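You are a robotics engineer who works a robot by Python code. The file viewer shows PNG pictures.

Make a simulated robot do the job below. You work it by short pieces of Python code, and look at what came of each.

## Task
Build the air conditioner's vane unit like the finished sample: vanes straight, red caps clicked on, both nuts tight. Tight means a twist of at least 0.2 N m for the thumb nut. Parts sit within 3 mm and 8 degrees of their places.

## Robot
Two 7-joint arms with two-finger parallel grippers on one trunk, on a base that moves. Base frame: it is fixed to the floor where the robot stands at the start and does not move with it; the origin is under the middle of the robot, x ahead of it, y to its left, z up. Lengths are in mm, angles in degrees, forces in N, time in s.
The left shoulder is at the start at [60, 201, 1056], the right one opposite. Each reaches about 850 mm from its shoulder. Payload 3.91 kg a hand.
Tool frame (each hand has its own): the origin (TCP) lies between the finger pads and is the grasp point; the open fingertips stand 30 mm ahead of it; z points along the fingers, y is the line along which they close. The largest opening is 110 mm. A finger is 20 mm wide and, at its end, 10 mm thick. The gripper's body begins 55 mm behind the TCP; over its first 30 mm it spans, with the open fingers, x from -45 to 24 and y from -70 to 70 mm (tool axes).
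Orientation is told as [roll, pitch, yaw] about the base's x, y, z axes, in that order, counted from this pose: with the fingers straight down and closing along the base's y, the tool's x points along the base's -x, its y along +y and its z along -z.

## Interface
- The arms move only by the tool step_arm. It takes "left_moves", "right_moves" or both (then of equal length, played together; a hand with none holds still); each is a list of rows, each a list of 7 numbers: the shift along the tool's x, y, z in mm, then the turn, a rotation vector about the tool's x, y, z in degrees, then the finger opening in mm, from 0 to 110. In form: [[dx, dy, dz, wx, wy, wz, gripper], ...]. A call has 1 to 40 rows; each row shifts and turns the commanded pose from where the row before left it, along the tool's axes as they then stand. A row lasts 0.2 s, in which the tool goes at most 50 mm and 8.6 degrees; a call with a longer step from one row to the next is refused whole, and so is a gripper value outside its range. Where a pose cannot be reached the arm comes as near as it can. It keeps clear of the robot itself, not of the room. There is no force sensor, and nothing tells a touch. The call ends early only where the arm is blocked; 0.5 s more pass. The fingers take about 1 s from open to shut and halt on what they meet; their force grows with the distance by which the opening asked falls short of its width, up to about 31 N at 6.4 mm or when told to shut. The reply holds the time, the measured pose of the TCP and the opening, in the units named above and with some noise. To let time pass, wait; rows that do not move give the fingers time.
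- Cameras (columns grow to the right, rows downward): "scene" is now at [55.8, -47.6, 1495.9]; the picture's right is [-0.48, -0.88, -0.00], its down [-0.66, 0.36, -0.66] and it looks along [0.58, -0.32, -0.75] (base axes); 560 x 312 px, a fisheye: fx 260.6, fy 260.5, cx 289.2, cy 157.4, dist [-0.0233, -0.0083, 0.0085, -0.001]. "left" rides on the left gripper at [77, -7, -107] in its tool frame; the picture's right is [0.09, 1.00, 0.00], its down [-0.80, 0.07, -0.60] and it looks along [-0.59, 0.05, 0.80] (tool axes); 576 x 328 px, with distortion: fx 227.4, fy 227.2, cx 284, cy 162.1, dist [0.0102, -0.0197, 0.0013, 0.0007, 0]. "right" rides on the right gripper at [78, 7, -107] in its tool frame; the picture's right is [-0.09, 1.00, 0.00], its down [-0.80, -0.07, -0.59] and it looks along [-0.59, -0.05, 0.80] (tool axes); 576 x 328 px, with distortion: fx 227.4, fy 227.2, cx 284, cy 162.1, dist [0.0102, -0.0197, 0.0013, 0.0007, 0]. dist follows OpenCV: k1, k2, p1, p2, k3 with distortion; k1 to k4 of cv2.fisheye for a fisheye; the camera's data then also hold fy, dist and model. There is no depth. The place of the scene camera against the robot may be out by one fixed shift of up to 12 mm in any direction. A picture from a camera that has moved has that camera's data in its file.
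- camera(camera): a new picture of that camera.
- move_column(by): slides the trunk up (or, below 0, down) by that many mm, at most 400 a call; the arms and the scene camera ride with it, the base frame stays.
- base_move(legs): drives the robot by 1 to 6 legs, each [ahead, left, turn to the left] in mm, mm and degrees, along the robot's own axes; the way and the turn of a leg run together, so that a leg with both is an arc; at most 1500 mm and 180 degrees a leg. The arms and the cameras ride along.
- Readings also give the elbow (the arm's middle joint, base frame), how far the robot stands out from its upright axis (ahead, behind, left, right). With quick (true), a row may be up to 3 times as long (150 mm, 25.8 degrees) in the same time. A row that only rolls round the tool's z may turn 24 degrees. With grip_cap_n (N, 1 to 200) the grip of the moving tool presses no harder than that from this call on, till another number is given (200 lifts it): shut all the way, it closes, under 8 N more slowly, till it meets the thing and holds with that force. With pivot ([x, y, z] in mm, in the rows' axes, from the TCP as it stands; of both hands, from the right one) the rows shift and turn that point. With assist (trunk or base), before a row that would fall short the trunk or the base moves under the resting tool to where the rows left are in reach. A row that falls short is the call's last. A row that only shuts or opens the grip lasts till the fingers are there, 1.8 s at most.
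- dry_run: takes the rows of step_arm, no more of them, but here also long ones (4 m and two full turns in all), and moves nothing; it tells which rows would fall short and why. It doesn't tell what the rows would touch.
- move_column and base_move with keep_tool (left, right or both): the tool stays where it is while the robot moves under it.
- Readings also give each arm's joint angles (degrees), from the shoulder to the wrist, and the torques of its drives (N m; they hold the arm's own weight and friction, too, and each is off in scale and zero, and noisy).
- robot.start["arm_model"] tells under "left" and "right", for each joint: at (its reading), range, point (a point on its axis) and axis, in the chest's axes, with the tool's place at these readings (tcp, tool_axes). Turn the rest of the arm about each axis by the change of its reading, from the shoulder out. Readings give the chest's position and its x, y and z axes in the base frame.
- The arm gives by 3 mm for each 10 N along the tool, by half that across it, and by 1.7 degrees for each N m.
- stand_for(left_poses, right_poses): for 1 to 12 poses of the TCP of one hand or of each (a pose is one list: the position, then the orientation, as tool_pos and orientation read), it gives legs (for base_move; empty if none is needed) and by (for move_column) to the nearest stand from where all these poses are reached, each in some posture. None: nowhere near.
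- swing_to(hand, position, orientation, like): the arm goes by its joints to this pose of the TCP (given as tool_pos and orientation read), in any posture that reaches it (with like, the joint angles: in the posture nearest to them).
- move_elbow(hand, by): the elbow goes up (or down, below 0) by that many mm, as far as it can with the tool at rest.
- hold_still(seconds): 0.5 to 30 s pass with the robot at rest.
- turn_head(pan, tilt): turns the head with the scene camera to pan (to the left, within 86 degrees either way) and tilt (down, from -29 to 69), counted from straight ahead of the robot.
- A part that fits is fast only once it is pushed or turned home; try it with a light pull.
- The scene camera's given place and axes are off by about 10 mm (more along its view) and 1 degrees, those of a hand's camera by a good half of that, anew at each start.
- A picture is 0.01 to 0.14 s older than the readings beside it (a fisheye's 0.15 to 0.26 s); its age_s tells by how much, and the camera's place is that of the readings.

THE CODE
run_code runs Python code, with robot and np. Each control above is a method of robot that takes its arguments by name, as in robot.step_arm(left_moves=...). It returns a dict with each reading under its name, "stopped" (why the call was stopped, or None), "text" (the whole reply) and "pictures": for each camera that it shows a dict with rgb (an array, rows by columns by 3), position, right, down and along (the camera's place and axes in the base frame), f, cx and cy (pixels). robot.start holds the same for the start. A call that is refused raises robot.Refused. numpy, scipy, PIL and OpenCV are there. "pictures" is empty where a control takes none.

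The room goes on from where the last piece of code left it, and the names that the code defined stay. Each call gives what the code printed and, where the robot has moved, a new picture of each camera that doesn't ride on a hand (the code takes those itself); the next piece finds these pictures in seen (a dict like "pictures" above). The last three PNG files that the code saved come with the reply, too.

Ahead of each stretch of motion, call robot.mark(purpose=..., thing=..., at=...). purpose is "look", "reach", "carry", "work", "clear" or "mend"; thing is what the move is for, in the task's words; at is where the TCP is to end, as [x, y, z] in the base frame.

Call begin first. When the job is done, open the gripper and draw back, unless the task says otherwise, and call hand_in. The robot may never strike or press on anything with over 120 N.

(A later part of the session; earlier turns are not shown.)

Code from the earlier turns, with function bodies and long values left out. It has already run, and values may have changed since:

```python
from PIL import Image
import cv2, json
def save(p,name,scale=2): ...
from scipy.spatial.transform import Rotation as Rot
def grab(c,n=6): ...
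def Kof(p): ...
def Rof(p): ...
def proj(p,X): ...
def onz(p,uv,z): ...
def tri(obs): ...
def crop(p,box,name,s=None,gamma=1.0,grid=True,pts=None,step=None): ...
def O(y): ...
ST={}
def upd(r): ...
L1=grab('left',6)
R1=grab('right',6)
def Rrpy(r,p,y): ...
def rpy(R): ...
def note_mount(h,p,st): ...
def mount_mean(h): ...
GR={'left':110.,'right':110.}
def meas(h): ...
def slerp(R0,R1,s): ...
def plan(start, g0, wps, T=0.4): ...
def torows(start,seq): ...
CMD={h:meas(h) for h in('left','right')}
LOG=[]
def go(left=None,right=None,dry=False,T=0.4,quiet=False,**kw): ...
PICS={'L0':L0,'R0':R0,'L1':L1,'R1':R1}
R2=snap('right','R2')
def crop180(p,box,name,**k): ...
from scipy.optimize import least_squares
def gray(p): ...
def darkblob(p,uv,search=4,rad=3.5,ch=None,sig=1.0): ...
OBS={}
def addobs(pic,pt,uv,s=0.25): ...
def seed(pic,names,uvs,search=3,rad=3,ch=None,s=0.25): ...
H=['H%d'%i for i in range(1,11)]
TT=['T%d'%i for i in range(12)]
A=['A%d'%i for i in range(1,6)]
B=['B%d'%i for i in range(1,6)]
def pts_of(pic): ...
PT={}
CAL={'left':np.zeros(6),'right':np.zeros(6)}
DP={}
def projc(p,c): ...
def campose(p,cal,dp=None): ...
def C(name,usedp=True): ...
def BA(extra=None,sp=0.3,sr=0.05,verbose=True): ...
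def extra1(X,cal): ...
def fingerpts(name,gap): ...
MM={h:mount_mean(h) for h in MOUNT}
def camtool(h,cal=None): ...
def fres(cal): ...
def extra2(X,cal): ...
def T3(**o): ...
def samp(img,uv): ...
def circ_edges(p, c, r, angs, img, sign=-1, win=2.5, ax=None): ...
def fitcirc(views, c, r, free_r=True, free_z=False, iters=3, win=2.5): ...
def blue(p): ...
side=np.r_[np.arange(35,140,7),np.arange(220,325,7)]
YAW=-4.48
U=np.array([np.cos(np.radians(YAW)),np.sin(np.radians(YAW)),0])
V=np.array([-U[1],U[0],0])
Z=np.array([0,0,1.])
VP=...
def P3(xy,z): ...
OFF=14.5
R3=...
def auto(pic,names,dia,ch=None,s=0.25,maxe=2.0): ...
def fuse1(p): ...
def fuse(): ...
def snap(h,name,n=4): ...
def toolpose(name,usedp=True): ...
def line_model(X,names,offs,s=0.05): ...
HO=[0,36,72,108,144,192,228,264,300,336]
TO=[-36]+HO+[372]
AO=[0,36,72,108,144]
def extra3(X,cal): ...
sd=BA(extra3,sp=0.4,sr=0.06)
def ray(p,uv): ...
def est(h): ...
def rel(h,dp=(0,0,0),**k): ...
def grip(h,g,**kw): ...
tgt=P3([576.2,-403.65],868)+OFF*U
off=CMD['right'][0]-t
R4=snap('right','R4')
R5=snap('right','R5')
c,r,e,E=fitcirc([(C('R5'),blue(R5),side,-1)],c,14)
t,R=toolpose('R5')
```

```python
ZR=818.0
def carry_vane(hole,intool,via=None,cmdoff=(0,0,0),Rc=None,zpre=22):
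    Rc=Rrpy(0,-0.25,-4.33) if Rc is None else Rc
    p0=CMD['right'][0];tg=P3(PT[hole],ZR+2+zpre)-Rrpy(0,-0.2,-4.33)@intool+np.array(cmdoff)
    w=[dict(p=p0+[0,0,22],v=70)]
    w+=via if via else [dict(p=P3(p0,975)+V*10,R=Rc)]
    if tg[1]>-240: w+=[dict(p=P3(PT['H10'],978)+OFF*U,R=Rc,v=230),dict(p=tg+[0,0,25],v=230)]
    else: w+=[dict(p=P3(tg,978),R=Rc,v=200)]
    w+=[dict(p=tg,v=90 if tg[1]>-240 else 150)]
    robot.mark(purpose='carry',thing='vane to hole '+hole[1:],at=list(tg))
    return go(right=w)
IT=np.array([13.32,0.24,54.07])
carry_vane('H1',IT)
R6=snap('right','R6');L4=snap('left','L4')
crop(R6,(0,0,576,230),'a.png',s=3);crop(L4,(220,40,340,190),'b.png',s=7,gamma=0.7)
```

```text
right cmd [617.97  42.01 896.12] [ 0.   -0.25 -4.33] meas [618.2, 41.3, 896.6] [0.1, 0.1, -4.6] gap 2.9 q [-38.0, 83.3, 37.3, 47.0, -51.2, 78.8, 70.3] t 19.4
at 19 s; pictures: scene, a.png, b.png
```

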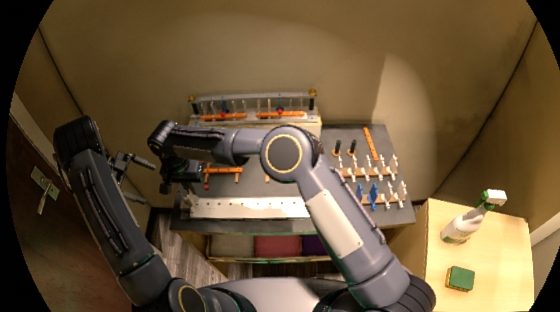

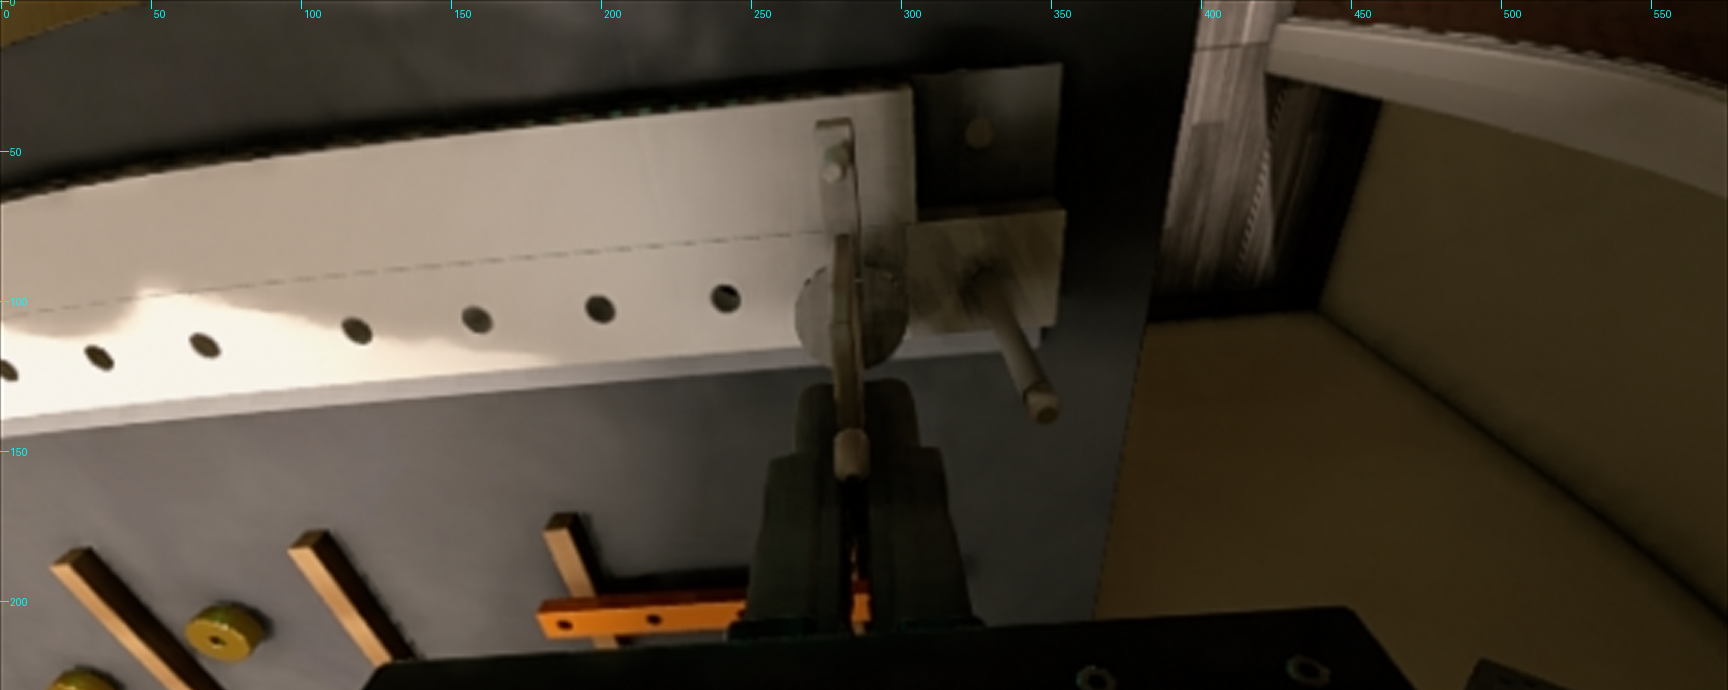

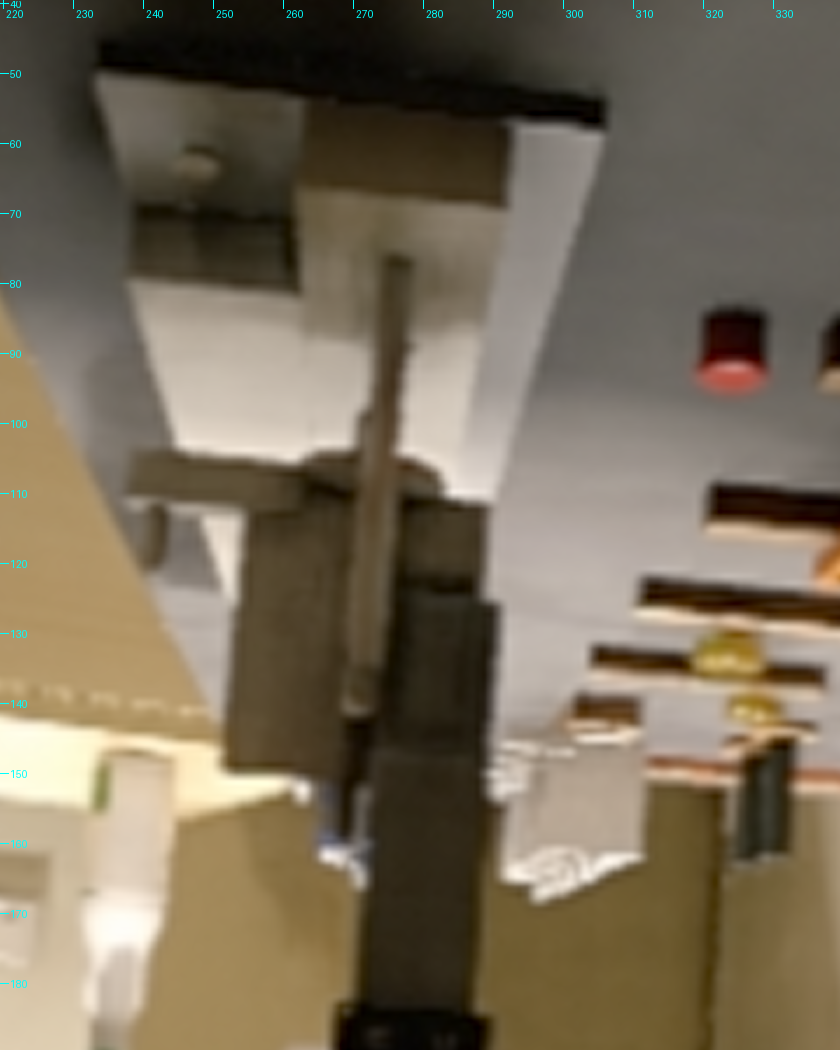

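```python
auto('R6',H[1:8],8);auto('R6',['A5','A4'],6,ch=0)
sd=BA(extra3,sp=0.4,sr=0.06)
for n in ['H1','H5','H6','H10']: print(n,PT[n],sd[n])
def disc_in_tool(name,guess,img=None,sign=-1,angs=None,r0=14.0,free_r=False):
    p=C(name);t,R=toolpose(name);c0=t+R@guess
    c,r,e,E=fitcirc([(p,blue(p) if img is None else img,side if angs is None else angs,sign)],c0,r0,free_r=free_r,win=1.8)
    return c,R.T@(c-t),r,e,E[0]
c5,it5,r,e,E=disc_in_tool('R5',IT,free_r=True);print('R5',c5,it5,r,e)
c6,it6,r,e,E=disc_in_tool('R6',it5,sign=0,free_r=True);print('R6',c6,it6,r,e)
t,R=toolpose('R6');print(t,rpy(R),'err',t+R@(it5+[0,0,12])-PT['H1'])
print('pin tip',tri([(C('L4'),(272.3,97.5)),(C('R6'),proj(C('R6'),t+R@(it5+[0,0,14])))]))
crop(R6,(220,25,370,170),'a.png',s=7,gamma=0.7,pts=list(E)+[proj(C('R6'),PT['H1'])])
```

```text
skip R6 H6 [ 2.28 -0.21]
skip R6 H7 [ 2.5  -0.28]
skip R6 A5 [ 2.32 -0.84]
skip R6 A4 [ 1.91 -0.8 ]
cost 40.81661881541457 389
L [ 1.08  0.28 -0.89 -0.78 -4.5  -0.2 ] [0.09 0.08 0.08 0.44 0.43 0.51]
R [-0.22  0.46 -0.17 -2.17 -2.91 -0.81] [0.08 0.05 0.06 0.22 0.29 0.49]
L0 rms 0.09 [-0.    0.02 -0.02 -0.09 -0.04 -0.06] []
L1 rms 0.11 [-0.02 -0.06 -0.03  0.13 -0.22  0.26] []
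L3 rms 0.16 [ 0.08  0.02  0.05  0.27  0.52 -0.6 ] []
R0 rms 0.11 [-0.    0.05  0.03 -0.08  0.21 -0.19] []
R1 rms 0.09 [-0.05 -0.03 -0.04  0.34 -0.13 -0.09] []
R2 rms 0.07 [-0.01 -0.01 -0.02  0.09 -0.4  -0.14] []
R3 rms 0.06 [ 0.06 -0.03  0.01 -0.18  0.08  0.36] []
R4 rms 0.08 [ 0.01  0.01  0.02 -0.13  0.01  0.07] []
R5 rms 0.07 [-0.    0.01  0.02 -0.16  0.   -0.01] []
R6 rms 0.12 [-0.02  0.01 -0.02 -0.17 -0.    0.33] []
H1 [605.17  43.24 817.58] [0.45 0.28 0.48]
H5 [ 594.28 -100.33  817.57] [0.37 0.28 0.48]
H6 [ 590.64 -148.2   817.58] [0.35 0.28 0.48]
H10 [ 579.76 -291.79  817.58] [0.35 0.27 0.48]
R5 [ 576.87 -404.6   813.98] [13.37  0.2  54.07] 14.034942634704493 0.04646850247231438
R6 [603.57  42.65 843.09] [13.81  0.19 54.07] 14.125132396500717 0.09532130171905351
[617.43  41.31 897.13] [ 0.05  0.12 -4.54] err [-1.19 -0.61 13.51]
pin tip (array([601.66,  43.07, 832.73]), [array([0.6, 0.3]), array([ 0.1, -1.2])])
at 19 s; pictures: a.png
```

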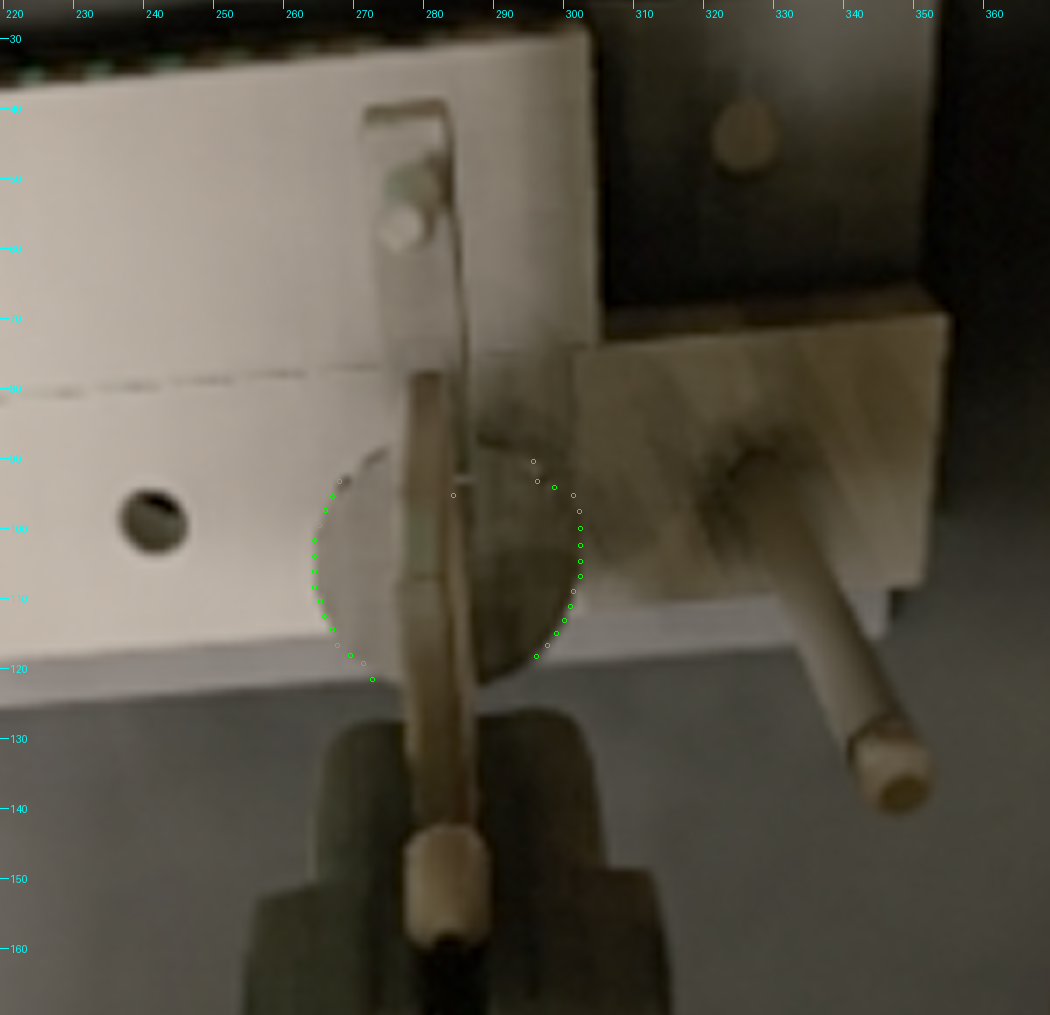

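```python
auto('R6',H[1:8],8,maxe=3.5);auto('R6',['A5','A4'],6,ch=0,maxe=3.5)
sd=BA(extra3,sp=0.4,sr=0.06)
c5,it5,r,e,E=disc_in_tool('R5',IT,free_r=True);print('R5',c5,it5,r,e)
t,R=toolpose('R6');print(t,rpy(R),'err',t+R@(it5+[0,0,12])-PT['H1'])
DP['L4']=DP['L3']
ax=[t+R@(it5+[dx,0,dz]) for dx,dz in[(0,12),(0,10),(0,8),(14,0),(-14,0),(23,-54),(-23,-54),(23,-3),(-23,-3),(39,-16),(0,-64)]]
crop(L4,(230,60,300,170),'a.png',s=10,gamma=0.6,pts=proj(C('L4'),np.array(ax+[PT['H1'],PT['H1']+36*V,PT['H1']+36*V+70*Z])))
```

```text
cost 45.195868396202556 397
L [ 1.07  0.31 -0.91 -0.88 -4.58 -0.42] [0.1  0.08 0.08 0.45 0.44 0.52]
R [-0.19  0.42 -0.19 -2.05 -2.8  -1.21] [0.08 0.05 0.06 0.22 0.29 0.48]
L0 rms 0.09 [-0.01  0.02 -0.04 -0.12 -0.12 -0.03] []
L1 rms 0.09 [-0.02 -0.07 -0.01  0.12 -0.27  0.23] []
L3 rms 0.19 [ 0.11  0.01  0.06  0.4   0.61 -0.97] []
R0 rms 0.10 [ 0.01  0.04  0.04 -0.08  0.25 -0.14] []
R1 rms 0.09 [-0.03 -0.03 -0.04  0.38 -0.07 -0.01] []
R2 rms 0.06 [-0.01 -0.01 -0.02  0.11 -0.33 -0.09] []
R3 rms 0.06 [ 0.06 -0.01  0.   -0.17  0.1   0.37] []
R4 rms 0.09 [ 0.01  0.01  0.02 -0.17 -0.03  0.07] []
R5 rms 0.07 [-0.    0.01  0.02 -0.21 -0.04 -0.01] []
R6 rms 0.11 [-0.04 -0.   -0.03 -0.22 -0.    0.3 ] []
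R5 [ 576.76 -404.64  813.97] [13.43  0.2  54.07] 14.06600283614425 0.04794349626324568
[617.39  41.26 897.11] [ 0.03  0.11 -4.55] err [-1.   -0.63 13.21]
at 19 s; pictures: a.png
```

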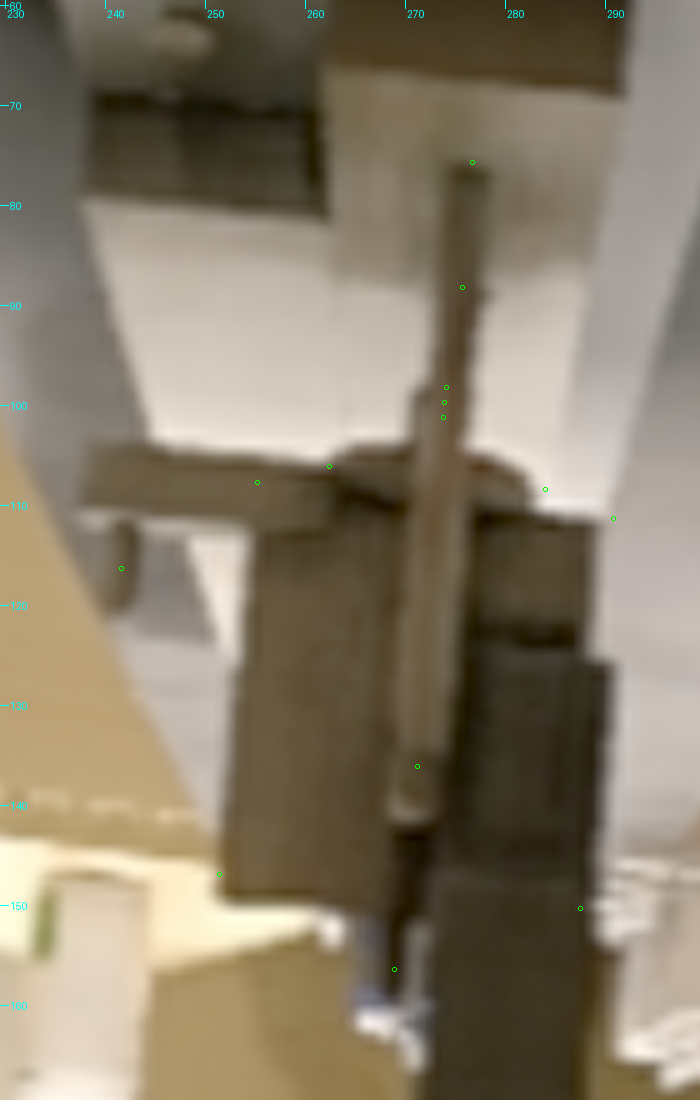

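```python
def localize(name,pts=None,maxe=3.5,sp=0.4,sr=0.06,verbose=True):
    # pose of one picture against the known points
    DP[name]=np.zeros(6)
    for grp,dia,ch in (pts or []): auto(name,grp,dia,ch=ch,maxe=maxe)
    o=[(PT[b],uv,s) for (a,b),(uv,s) in OBS.items() if a==name and b in PT]
    if not o: return
    X=np.array([k[0] for k in o]);uv=np.array([k[1] for k in o]);s=np.array([k[2] for k in o]);p=PICS[name]
    def f(d):
        t,R=campose(p,CAL[p['cam']],d);return np.r_[((projc(p,(X-t)@R)-uv)/s[:,None]).ravel(),d[:3]/sr,d[3:]/sp]
    r=least_squares(f,np.zeros(6),loss='soft_l1',f_scale=2);DP[name]=r.x
    if verbose: print(name,'n',len(o),'dp',r.x,'rms',np.sqrt(np.mean((r.fun[:-6].reshape(-1,2)*s[:,None])**2)).round(2))
robot.mark(purpose='carry',thing='vane into hole 1',at=[618.5,41.9,875])
go(right=[rel('right',(1.1,0.6,-7),v=30),rel('right',(1.1,0.6,-21),v=30)])
R7=snap('right','R7');L5=snap('left','L5');DP['L5']=DP['L3'];localize('R7',[(H[1:7],8,None)])
t,R=toolpose('R7');print(t,rpy(R),'err',t+R@it5-PT['H1'],LOG[-2]['right_joint torques'],ST['right_joint torques'])
crop(R7,(220,25,370,170),'a.png',s=7,gamma=0.7,pts=[proj(C('R7'),PT['H1'])]);crop(L5,(230,60,300,170),'b.png',s=9,gamma=0.6)
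```

```text
right cmd [619.07  42.61 875.12] [ 0.   -0.25 -4.33] meas [619.0, 43.3, 876.5] [-0.1, 0.2, -4.4] gap 2.9 q [-37.9, 85.4, 36.3, 46.3, -51.5, 77.1, 70.0] t 21.0
R7 n 6 dp [-0.02  0.01 -0.01 -0.24 -0.04  0.05] rms 0.05
[618.91  42.54 876.75] [-0.08  0.17 -4.39] err [0.47 0.51 4.86] [-4.28, -18.49, 3.63, -4.51, -0.02, 0.01, 0.04] [-4.8, -18.74, 3.89, -4.67, 0.1, -0.19, 0.06]
at 21 s; pictures: scene, a.png, b.png
```

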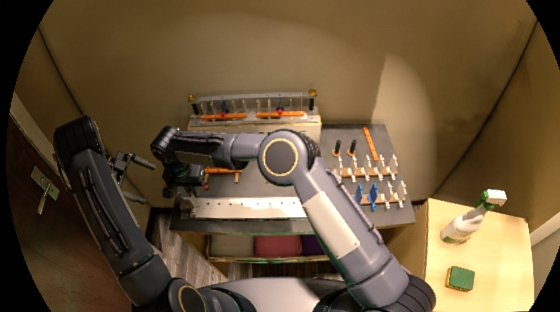

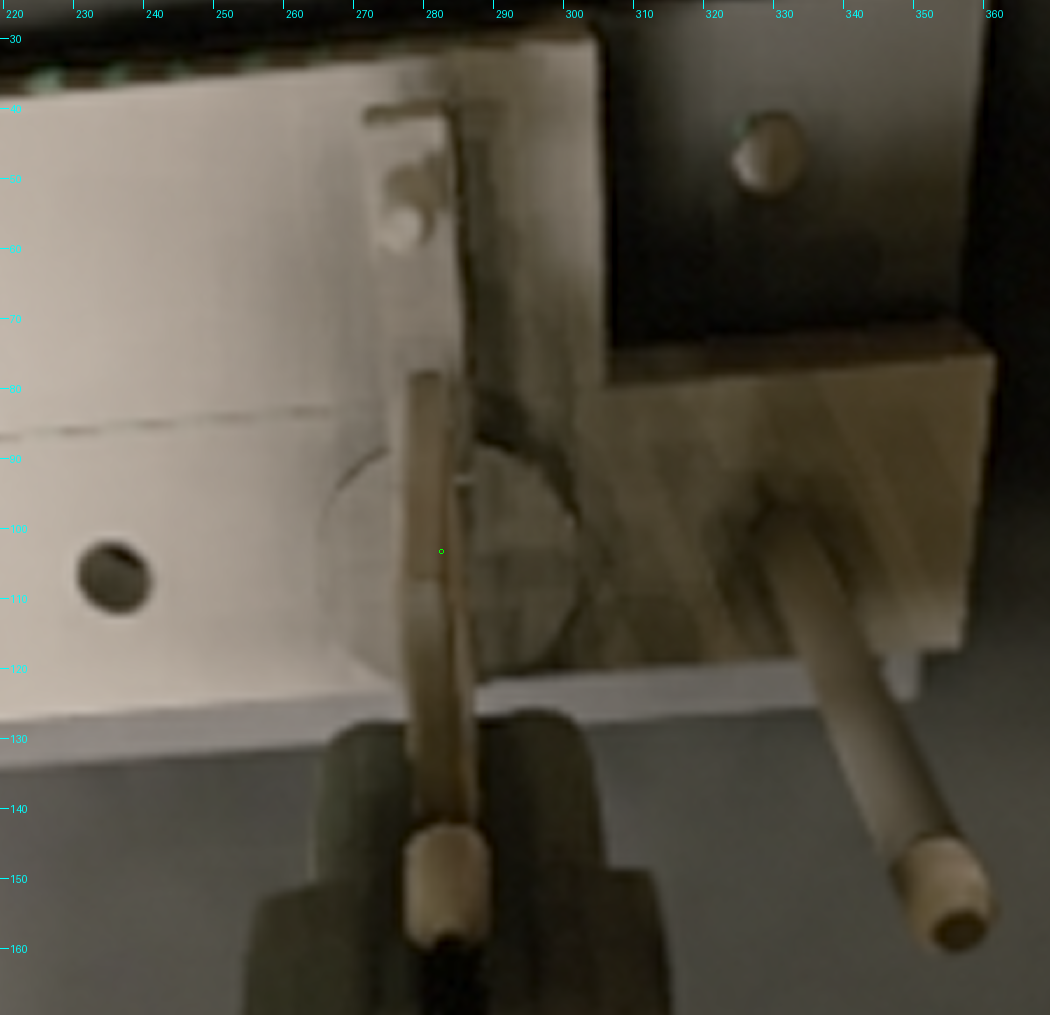

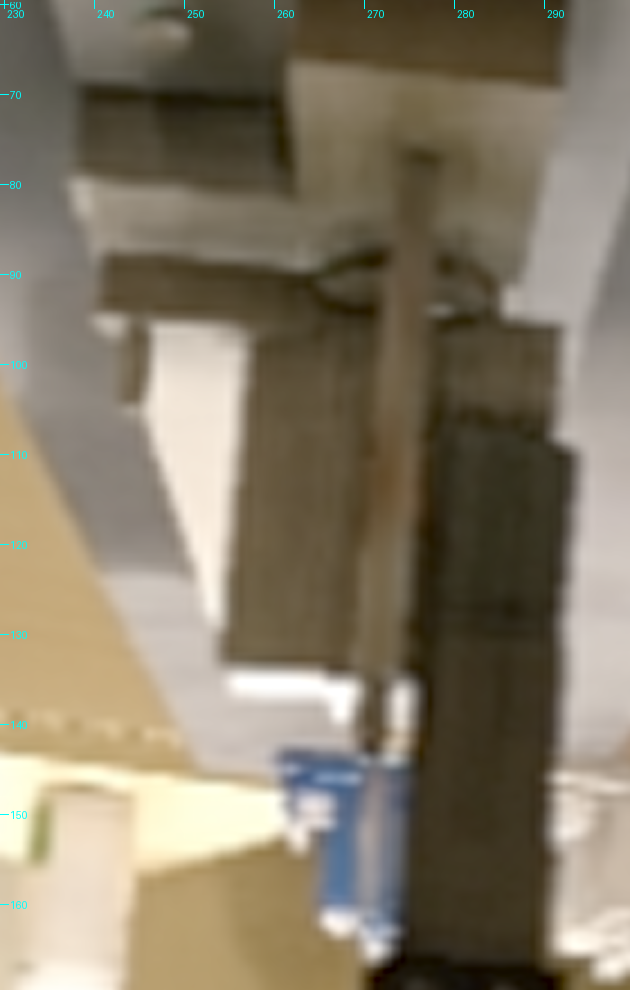

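```python
go(right=[rel('right',(-0.3,-0.3,-3.2),v=15)])
R8=snap('right','R8');localize('R8',[(H[1:7],8,None)])
t,R=toolpose('R8');print(t,rpy(R),'err',t+R@it5-PT['H1'],ST['right_joint torques'])
robot.mark(purpose='clear',thing='vane in hole 1',at=list(CMD['right'][0]))
grip('right',20)
R9=snap('right','R9');localize('R9',[(H[1:7],8,None)]);L6=snap('left','L6');DP['L6']=DP['L3']
def sbs(items,name):
    ims=[crop(p,b,'_t.png',**k) for p,b,k in items];W=sum(i.width for i in ims);Hh=max(i.height for i in ims);o=Image.new('RGB',(W,Hh));x=0
    for i in ims: o.paste(i,(x,0));x+=i.width
    import os;os.remove('_t.png');o.save(name)
sbs([(R8,(250,25,320,170),dict(s=6,gamma=0.7)),(R9,(250,25,320,170),dict(s=6,gamma=0.7)),(L6,(230,60,300,170),dict(s=8,gamma=0.6))],'a.png')
```

```text
right cmd [618.77  42.31 871.92] [ 0.   -0.25 -4.33] meas [619.3, 42.7, 873.0] [0.0, 0.2, -4.5] gap 2.9 q [-37.7, 85.5, 36.2, 46.6, -51.5, 76.7, 70.1] t 22.0
R8 n 5 dp [-0.    0.03 -0.01 -0.47  0.28  0.07] rms 0.09
[619.29  42.13 873.17] [ 0.02  0.24 -4.5 ] err [0.8  0.23 1.29] [-4.47, -17.85, 3.62, -4.21, 0.07, -0.04, 0.02]
right gap 20.1 [619.1, 42.8, 873.0] [0.0, -0.3, -4.5] None
R9 n 5 dp [-0.04  0.   -0.02 -0.11 -0.2   0.32] rms 0.07
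at 23 s; pictures: scene, a.png
```

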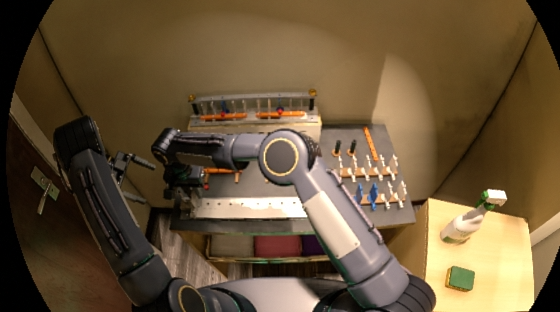

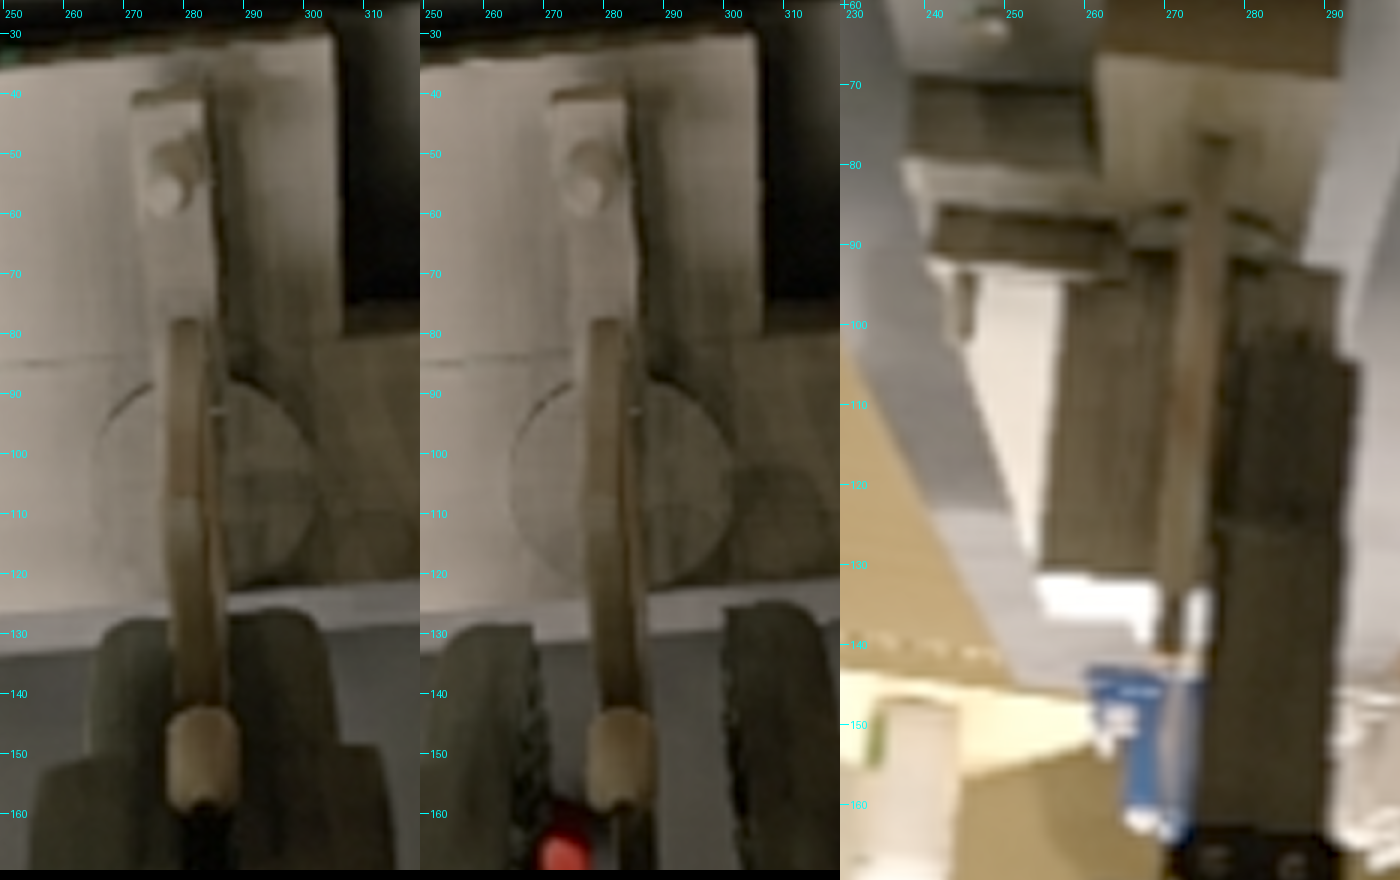

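```python
def chan(p,isblue):
    a=np.asarray(p['rgb'],float)
    return a[:,:,2]-0.5*a[:,:,0] if isblue else a[:,:,2]
lft=np.arange(40,141,7);rgt=np.arange(220,321,7)
vis={'F2':[('R2',lft),('R3',np.arange(60,120,7)),('L1',lft),('R1',rgt)],'F3':[('R2',lft),('R3',lft),('L1',lft),('R1',rgt)],'F4':[('R2',lft),('L1',lft[5:]),('R1',side)],'F5':[('R2',lft[3:]),('R1',side),('R0',lft)],
     'K1':[('R2',side),('R3',side),('L1',lft)],'K2':[('R2',side),('R1',rgt)],'K3':[('R3',lft),('L1',lft),('R1',side)],'K4':[('R3',lft),('R2',lft),('R1',side)],'K5':[('R3',lft),('R2',lft),('R1',side)]}
for k,vs in vis.items():
    c,r,e,E=fitcirc([(C(n),chan(PICS[n],k in('F2','F3')),a,-1) for n,a in vs],P3(VP[k],814),14,free_r=False)
    print(k,VP[k],c,e);VP[k]=c[:2]
```

```text
Traceback (most recent call last):
  File "code29", line 9, in <module>
    c,r,e,E=fitcirc([(C(n),chan(PICS[n],k in('F2','F3')),a,-1) for n,a in vs],P3(VP[k],814),14,free_r=False)
            ~~~~~~~^^^^^^^^^^^^^^^^^^^^^^^^^^^^^^^^^^^^^^^^^^^^^^^^^^^^^^^^^^^^^^^^^^^^^^^^^^^^^^^^^^^^^^^^^
  File "code17", line 25, in fitcirc
    s=least_squares(f,[c[0],c[1],r,c[2]],loss='cauchy',f_scale=0.2)
  File "code17", line 24, in f
    return np.r_[np.concatenate([np.linalg.norm(onz(p,e,z)[:,:2]-x[:2],axis=1)-rr for p,e in E]),1e-3*(x[2]-r),1e-3*(x[3]-c[2])]
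                                                ~~~~~~~~~~^^^^^^
IndexError: too many indices for array: array is 1-dimensional, but 2 were indexed
at 23 s; pictures: none, as the robot has not moved
```

```python
def fitcirc(views,c,r,free_r=True,free_z=False,iters=3,win=2.5):
    c=np.array(c,float)
    for it in range(iters):
        E=[(p,circ_edges(p,c,r,angs,img,sg,win if it==0 else min(win,1.8))) for p,img,angs,sg in views]
        E2=[(p['position'],ray(p,e)) for p,e in E if len(e)>=2]
        def f(x):
            z=x[3] if free_z else c[2];rr=x[2] if free_r else r
            return np.r_[np.concatenate([np.linalg.norm((o+d*((z-o[2])/d[:,2])[:,None])[:,:2]-x[:2],axis=1)-rr for o,d in E2]),1e-3*(x[2]-r),1e-3*(x[3]-c[2])]
        s=least_squares(f,[c[0],c[1],r,c[2]],loss='cauchy',f_scale=0.2)
        c=np.array([s.x[0],s.x[1],s.x[3] if free_z else c[2]]);r=s.x[2] if free_r else r
    return c,r,float(np.median(np.abs(s.fun))),[e for p,e in E]
for k,vs in vis.items():
    c,r,e,E=fitcirc([(C(n),chan(PICS[n],k in('F2','F3')),a,-1) for n,a in vs],P3(VP[k],814),14,free_r=False)
    print(k,VP[k],c,round(e,2),[len(x) for x in E]);VP[k]=c[:2]
```

```text
F2 [572.6, -450.9] [ 572.92 -451.9   814.  ] 0.24 [15, 9, 15, 1]
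F3 [569.1, -498.2] [ 569.06 -498.78  814.  ] 0.34 [15, 15, 15, 0]
F4 [565.8, -545.5] [ 566.76 -544.46  814.  ] 0.33 [15, 9, 29]
F5 [562.4, -592.7] [ 562.8  -591.54  814.  ] 0.32 [12, 30, 15]
K1 [679.8, -411.3] [ 681.75 -411.73  814.  ] 0.14 [30, 30, 15]
K2 [676.2, -458.3] [ 678.34 -459.04  814.  ] 0.12 [28, 15]
K3 [672.6, -505.1] [ 674.68 -505.75  814.  ] 0.37 [15, 15, 26]
K4 [669.2, -551.6] [ 671.02 -552.77  814.  ] 0.34 [15, 15, 29]
K5 [666, -598.4] [ 667.73 -599.67  814.  ] 0.27 [15, 15, 30]
at 23 s; pictures: none, as the robot has not moved
```

```python
OFF=14.6;ZG=868.0;RC=Rrpy(0,-0.25,-4.33)
def reach_vane(k,first=None):
    p0=CMD['right'][0];tg=P3(VP[k],ZG)+OFF*U+[0.4,0,-0.5]
    robot.mark(purpose='reach',thing=('blue' if k in('F2','F3') else 'white')+' vane',at=list(tg))
    go(right=[dict(p=P3(p0,958),v=150,g=20),dict(p=P3(tg,958),R=RC,v=230),dict(p=tg+[0,0,30],v=120),dict(p=tg,v=80)])
    n='g_'+k;p=snap('right',n,3);t,R=toolpose(n)
    c,it,r,e,E=disc_in_tool(n,R.T@(P3(VP[k],814)-t),img=chan(p,k in('F2','F3')),free_r=True)
    print(k,'disc',c,'in tool',it,'r',round(r,2),'e',round(e,2),len(E));return n,it,E
def close_vane(k,it):
    grip('right',0);n='c_'+k;p=snap('right',n,3);t,R=toolpose(n)
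    c,it2,r,e,E=disc_in_tool(n,np.array([it[0],0.3,(R.T@(P3(VP[k],814)-t))[2]]),img=chan(p,k in('F2','F3')),free_r=True)
    print(k,'held',c,'in tool',it2,'r',round(r,2),'e',round(e,2),len(E),'tool',t,rpy(R));return n,it2,E
n,it,E=reach_vane('K1')
crop(PICS[n],(150,0,450,230),'a.png',s=4,gamma=0.7,pts=E)
```

```text
right cmd [ 696.7  -412.87  867.5 ] [ 0.   -0.25 -4.33] meas [697.3, -413.7, 869.0] [0.0, -0.2, -4.4] gap 20.1 q [17.6, 54.6, 34.8, 83.3, -55.4, 64.0, 36.7] t 27.1
K1 disc [ 681.35 -411.81  814.  ] in tool [16.29  0.7  54.44] r 14.07 e 0.05 30
at 27 s; pictures: scene, a.png
```

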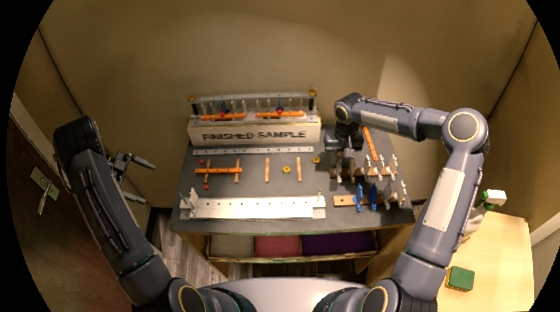

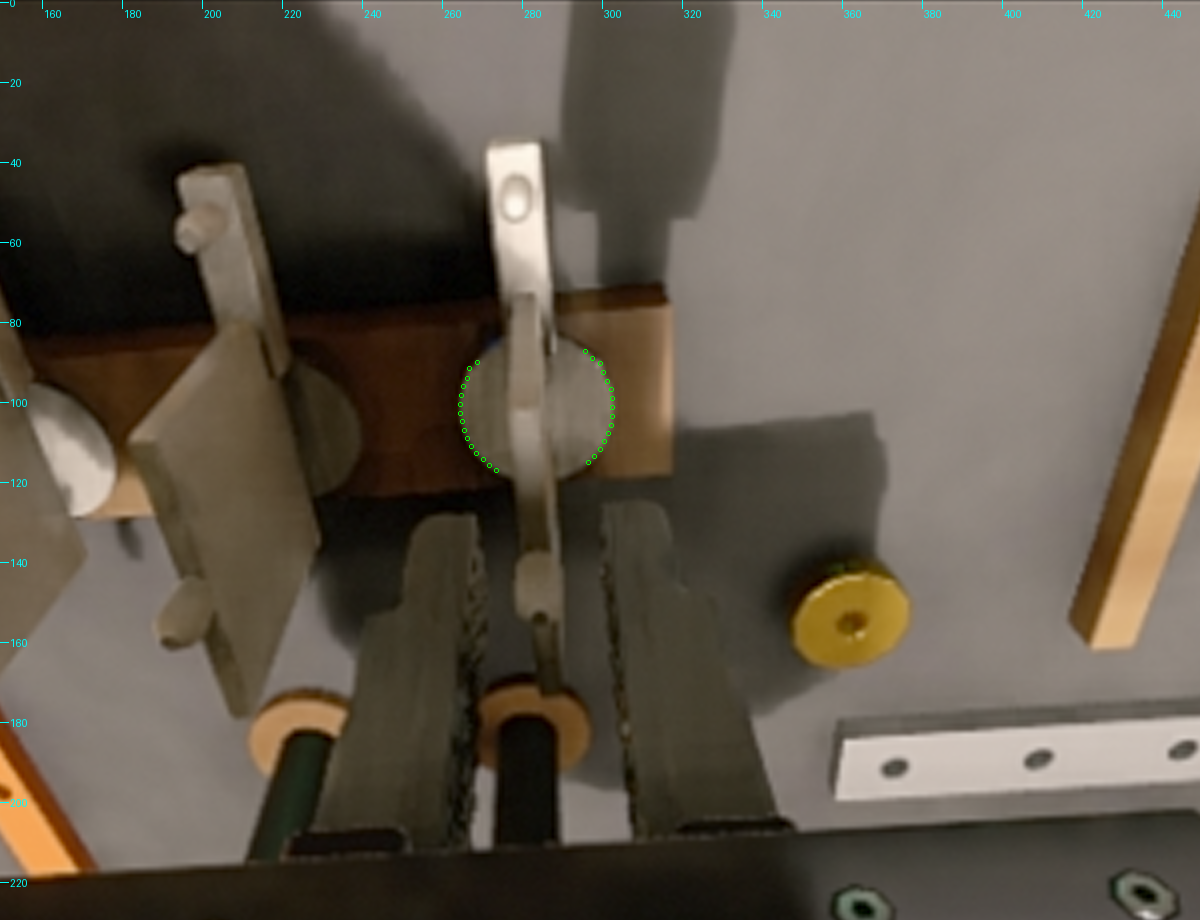

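```python
VANE={}
def visH(i):
    return [H[j] for j in range(i,min(10,i+6))]   # free holes to the right of hole i (1-based)
def place_vane(i,it,show=True):
    hole='H%d'%i;carry_vane(hole,it,cmdoff=(0.3,0.5,0))
    n='pre%d'%i;snap('right',n,3);localize(n,[(visH(i),8,None)])
    t,R=toolpose(n);d=t+R@it;e=t+R@(it+[0,0,11])-PT[hole];print('pre err',e,rpy(R))
    if np.abs(e[:2]).max()>4: print('large error');return n
    dz=PT[hole][2]+1.4-d[2]
    go(right=[rel('right',(-e[0]-0.2,-e[1]-0.1,-7),v=35),rel('right',(-e[0]-0.3,-e[1]-0.2,dz),v=30)])
    m='in%d'%i;snap('right',m,3);localize(m,[(visH(i),8,None)]);t,R=toolpose(m);e=t+R@it-PT[hole];print('seat err',e,rpy(R),ST['right_joint torques'])
    VANE[i]=dict(it=it,err=e,R=R)
    return m
def show3(names,fn='a.png'):
    sbs([(PICS[n],(235,20,335,185),dict(s=5,gamma=0.65)) for n in names],fn)
n2,it2,E=close_vane('K1',it)
m=place_vane(2,it2);show3([n2,'pre2',m])
```

```text
right gap 3.5 [697.4, -413.5, 868.9] [0.0, 0.0, -4.4] None
K1 held [ 681.24 -412.14  814.  ] in tool [16.34  0.16 54.39] r 14.06 e 0.07 30 tool [ 697.44 -413.53  868.42] [-0.02 -0.09 -4.4 ]
right cmd [618.56   6.42 896.45] [ 0.   -0.25 -4.33] meas [618.5, 6.7, 898.7] [0.0, -0.1, -4.4] gap 3.5 q [-33.3, 78.7, 36.8, 56.5, -51.8, 75.7, 71.7] t 32.3
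pre2 n 6 dp [ 0.02  0.02 -0.03 -0.18  0.07 -0.15] rms 0.09
pre err [ 0.33  1.22 15.64] [-0.01 -0.11 -4.38]
right cmd [617.94   4.99 871.21] [ 0.   -0.25 -4.33] meas [619.7, 5.1, 874.5] [0.3, -0.2, -4.5] gap 3.5 q [-32.5, 80.2, 35.6, 57.9, -52.4, 72.6, 72.3] t 33.8
in2 n 5 dp [-0.02  0.04 -0.03 -1.27  0.25  0.22] rms 0.1
seat err [ 0.28 -0.58  1.78] [ 0.25 -0.11 -4.49] [-3.26, -15.02, 3.08, -3.6, -0.08, 0.8, -0.08]
at 34 s; pictures: scene, a.png
```

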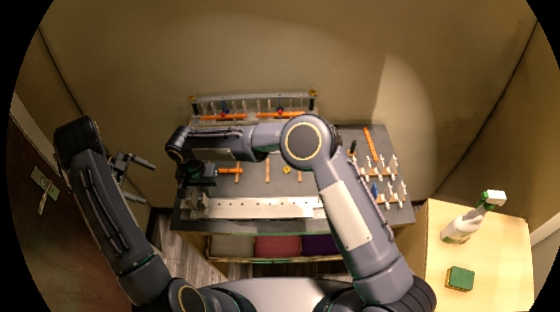

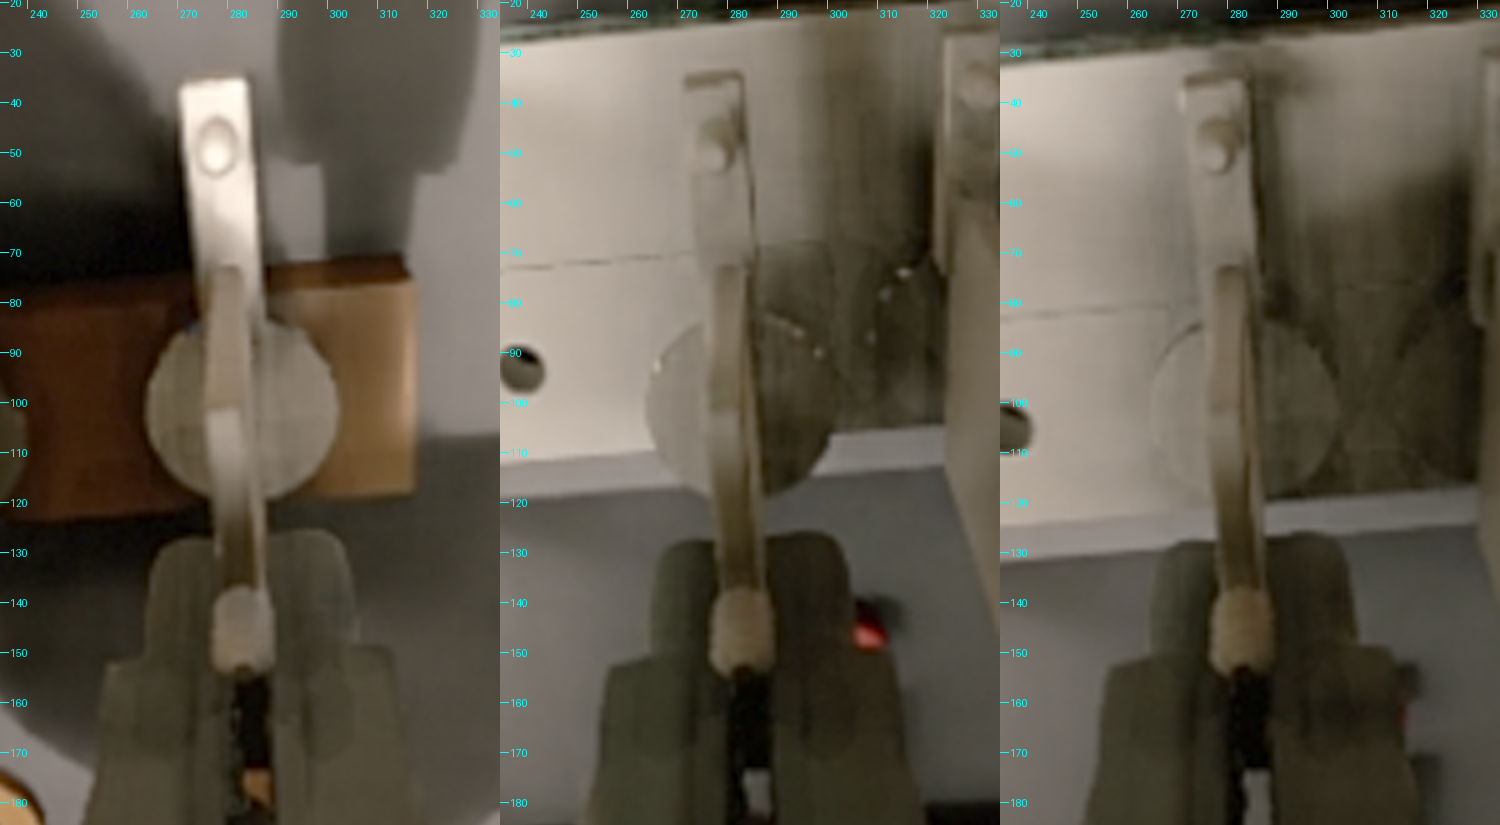

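```python
def release_vane(i):
    robot.mark(purpose='clear',thing='vane in hole %d'%i,at=list(CMD['right'][0]));grip('right',20);n='rel%d'%i;snap('right',n,3);return n
def place_vane(i,it):
    hole='H%d'%i;carry_vane(hole,it,cmdoff=(0.2,-0.2,-1))
    n='pre%d'%i;snap('right',n,3);localize(n,[(visH(i),8,None)])
    t,R=toolpose(n);d=t+R@it;e=t+R@(it+[0,0,11])-PT[hole];print('pre err',e,rpy(R))
    if np.abs(e[:2]).max()>4: print('large error');return None
    dz=PT[hole][2]+1.8-d[2]
    go(right=[rel('right',(-e[0]-0.2,-e[1],-7),v=35),rel('right',(-e[0]-0.4,-e[1],dz),v=30)])
    m='in%d'%i;snap('right',m,3);localize(m,[(visH(i),8,None)]);t,R=toolpose(m);e=t+R@it-PT[hole];print('seat err',e,rpy(R),ST['right_joint torques'])
    VANE[i]=dict(it=it,err=e,R=R)
    return m
nr=release_vane(2)
n,it,E=reach_vane('F2')
sbs([(PICS[nr],(235,20,400,185),dict(s=5,gamma=0.65)),(PICS[n],(200,20,350,185),dict(s=5,gamma=0.55,pts=E))],'a.png')
```

```text
right gap 20.3 [619.4, 4.7, 872.8] [0.2, -0.1, -4.6] None
right cmd [ 587.87 -453.04  867.5 ] [ 0.   -0.25 -4.33] meas [586.8, -453.6, 868.3] [0.3, -0.1, -4.5] gap 20.3 q [29.6, 40.8, 35.9, 108.2, -57.0, 53.4, 40.3] t 39.4
F2 disc [ 573.08 -450.46  814.  ] in tool [14.57  1.71 54.03] r 13.73 e 0.15 30
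at 39 s; pictures: scene, a.png
```

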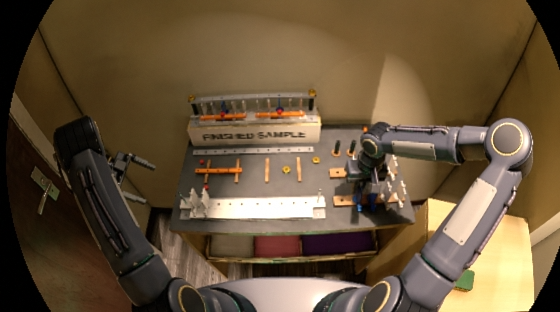

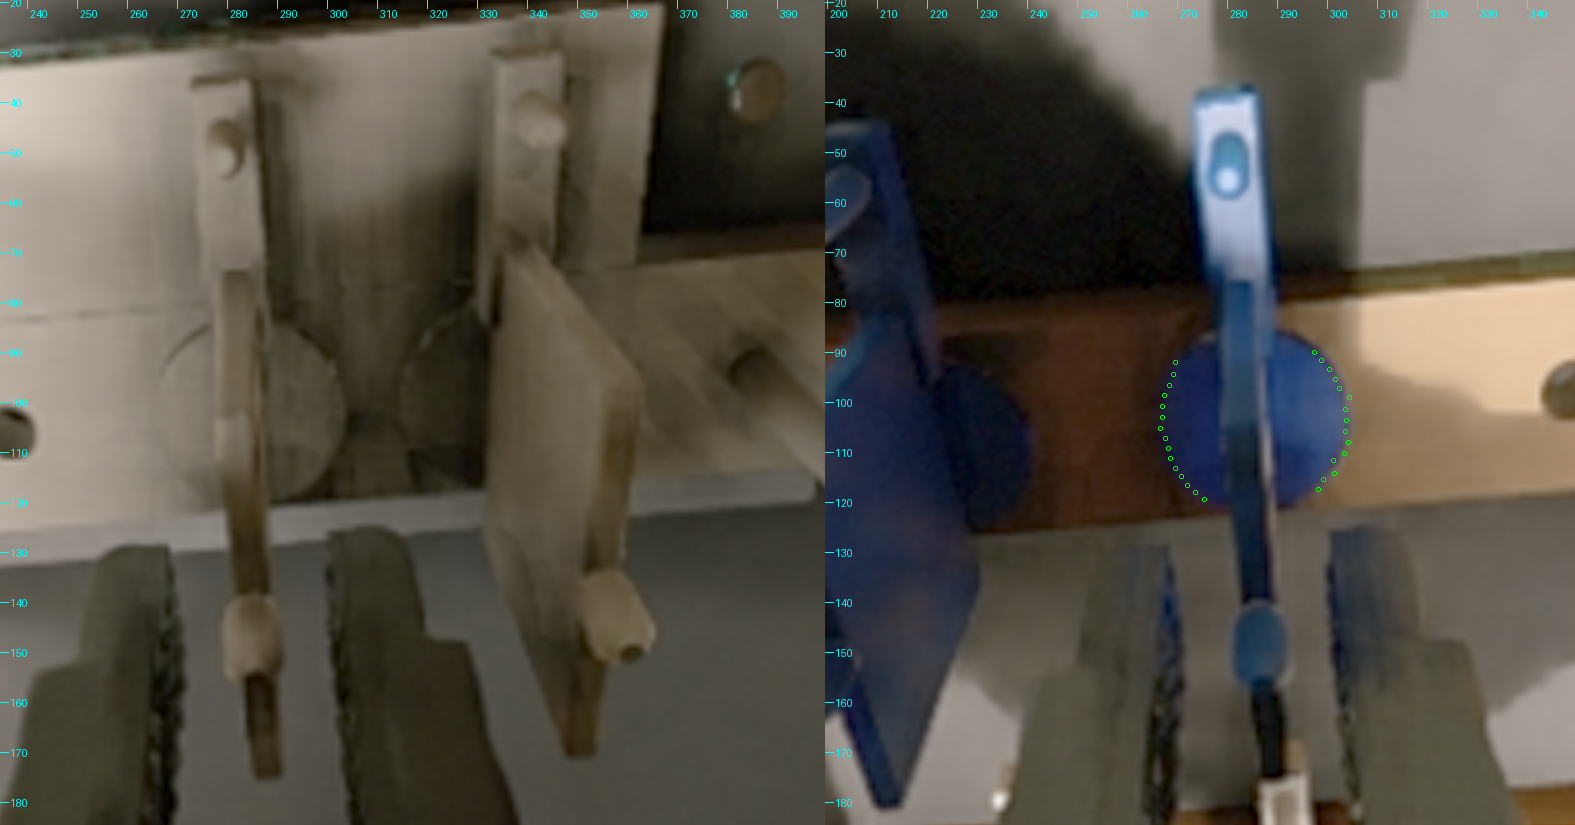

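```python
def chan(p,isblue):
    a=np.asarray(p['rgb'],float)
    return 100*(a[:,:,2]-a[:,:,0])/(a[:,:,2]+a[:,:,0]+10) if isblue else a[:,:,2]
def shift_grip(h,dp,g,**kw):
    p,R=CMD[h];d=R.T@np.array(dp,float)
    r=upd(robot.step_arm(**{h+'_moves':[[*map(float,d),0,0,0,GR[h]],[0,0,0,0,0,0,float(g)]]},**kw));GR[h]=float(g);CMD[h]=(p+np.array(dp,float),R)
    print(h,'gap',ST[h+'_finger_gap'],ST[h+'_tool_pos'],ST[h+'_orientation'],r['stopped'])
def close_vane(k,it):
    dy=it[1]-0.2 if abs(it[1]-0.2)>0.8 else 0;dx=(14.6-it[0]) if (it[0]<13.2 or it[0]>17) else 0
    if dx or dy: shift_grip('right',dx*U+dy*V,0)
    else: grip('right',0)
    n='c_'+k;p=snap('right',n,3);t,R=toolpose(n)
    c,it2,r,e,E=disc_in_tool(n,np.array([it[0]+dx,0.3,(R.T@(P3(VP[k],814)-t))[2]]),img=chan(p,k in('F2','F3')),free_r=True)
    print(k,'held',c,'in tool',it2,'r',round(r,2),'e',round(e,2),len(E),'tool',t,rpy(R));return n,it2,E
n2,it2,E=close_vane('F2',it)
assert 2<ST['right_finger_gap']<4.5 and abs(it2[1]-0.2)<0.8
m=place_vane(3,it2);show3([n2,'pre3',m])
```

```text
right gap 3.4 [588.3, -451.6, 869.6] [0.1, 0.2, -4.5] None
F2 held [ 572.75 -450.7   814.01] in tool [14.52 -0.27 55.38] r 14.32 e 0.09 30 tool [ 587.38 -451.76  869.35] [ 0.18  0.16 -4.5 ]
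right cmd [613.96 -29.61 896.43] [ 0.   -0.25 -4.33] meas [613.7, -29.1, 897.7] [0.1, 0.1, -4.5] gap 3.4 q [-28.1, 73.9, 37.1, 66.7, -52.5, 72.5, 73.6] t 44.2
pre3 n 6 dp [-0.    0.05 -0.05 -0.69 -0.54 -0.29] rms 0.09
pre err [-0.57 -0.47 13.18] [ 0.14  0.12 -4.59]
right cmd [614.13 -29.14 874.05] [ 0.   -0.25 -4.33] meas [615.4, -29.6, 874.9] [-0.1, 0.0, -4.5] gap 3.4 q [-28.1, 75.9, 35.8, 66.5, -53.2, 70.5, 73.7] t 45.6
in3 n 6 dp [ 0.03  0.04 -0.03 -0.52  0.46 -0.29] rms 0.09
seat err [ 0.48 -0.17  2.17] [-0.05  0.08 -4.52] [-6.11, -15.98, 5.18, -4.49, 0.31, -0.23, 0.0]
at 46 s; pictures: scene, a.png
```

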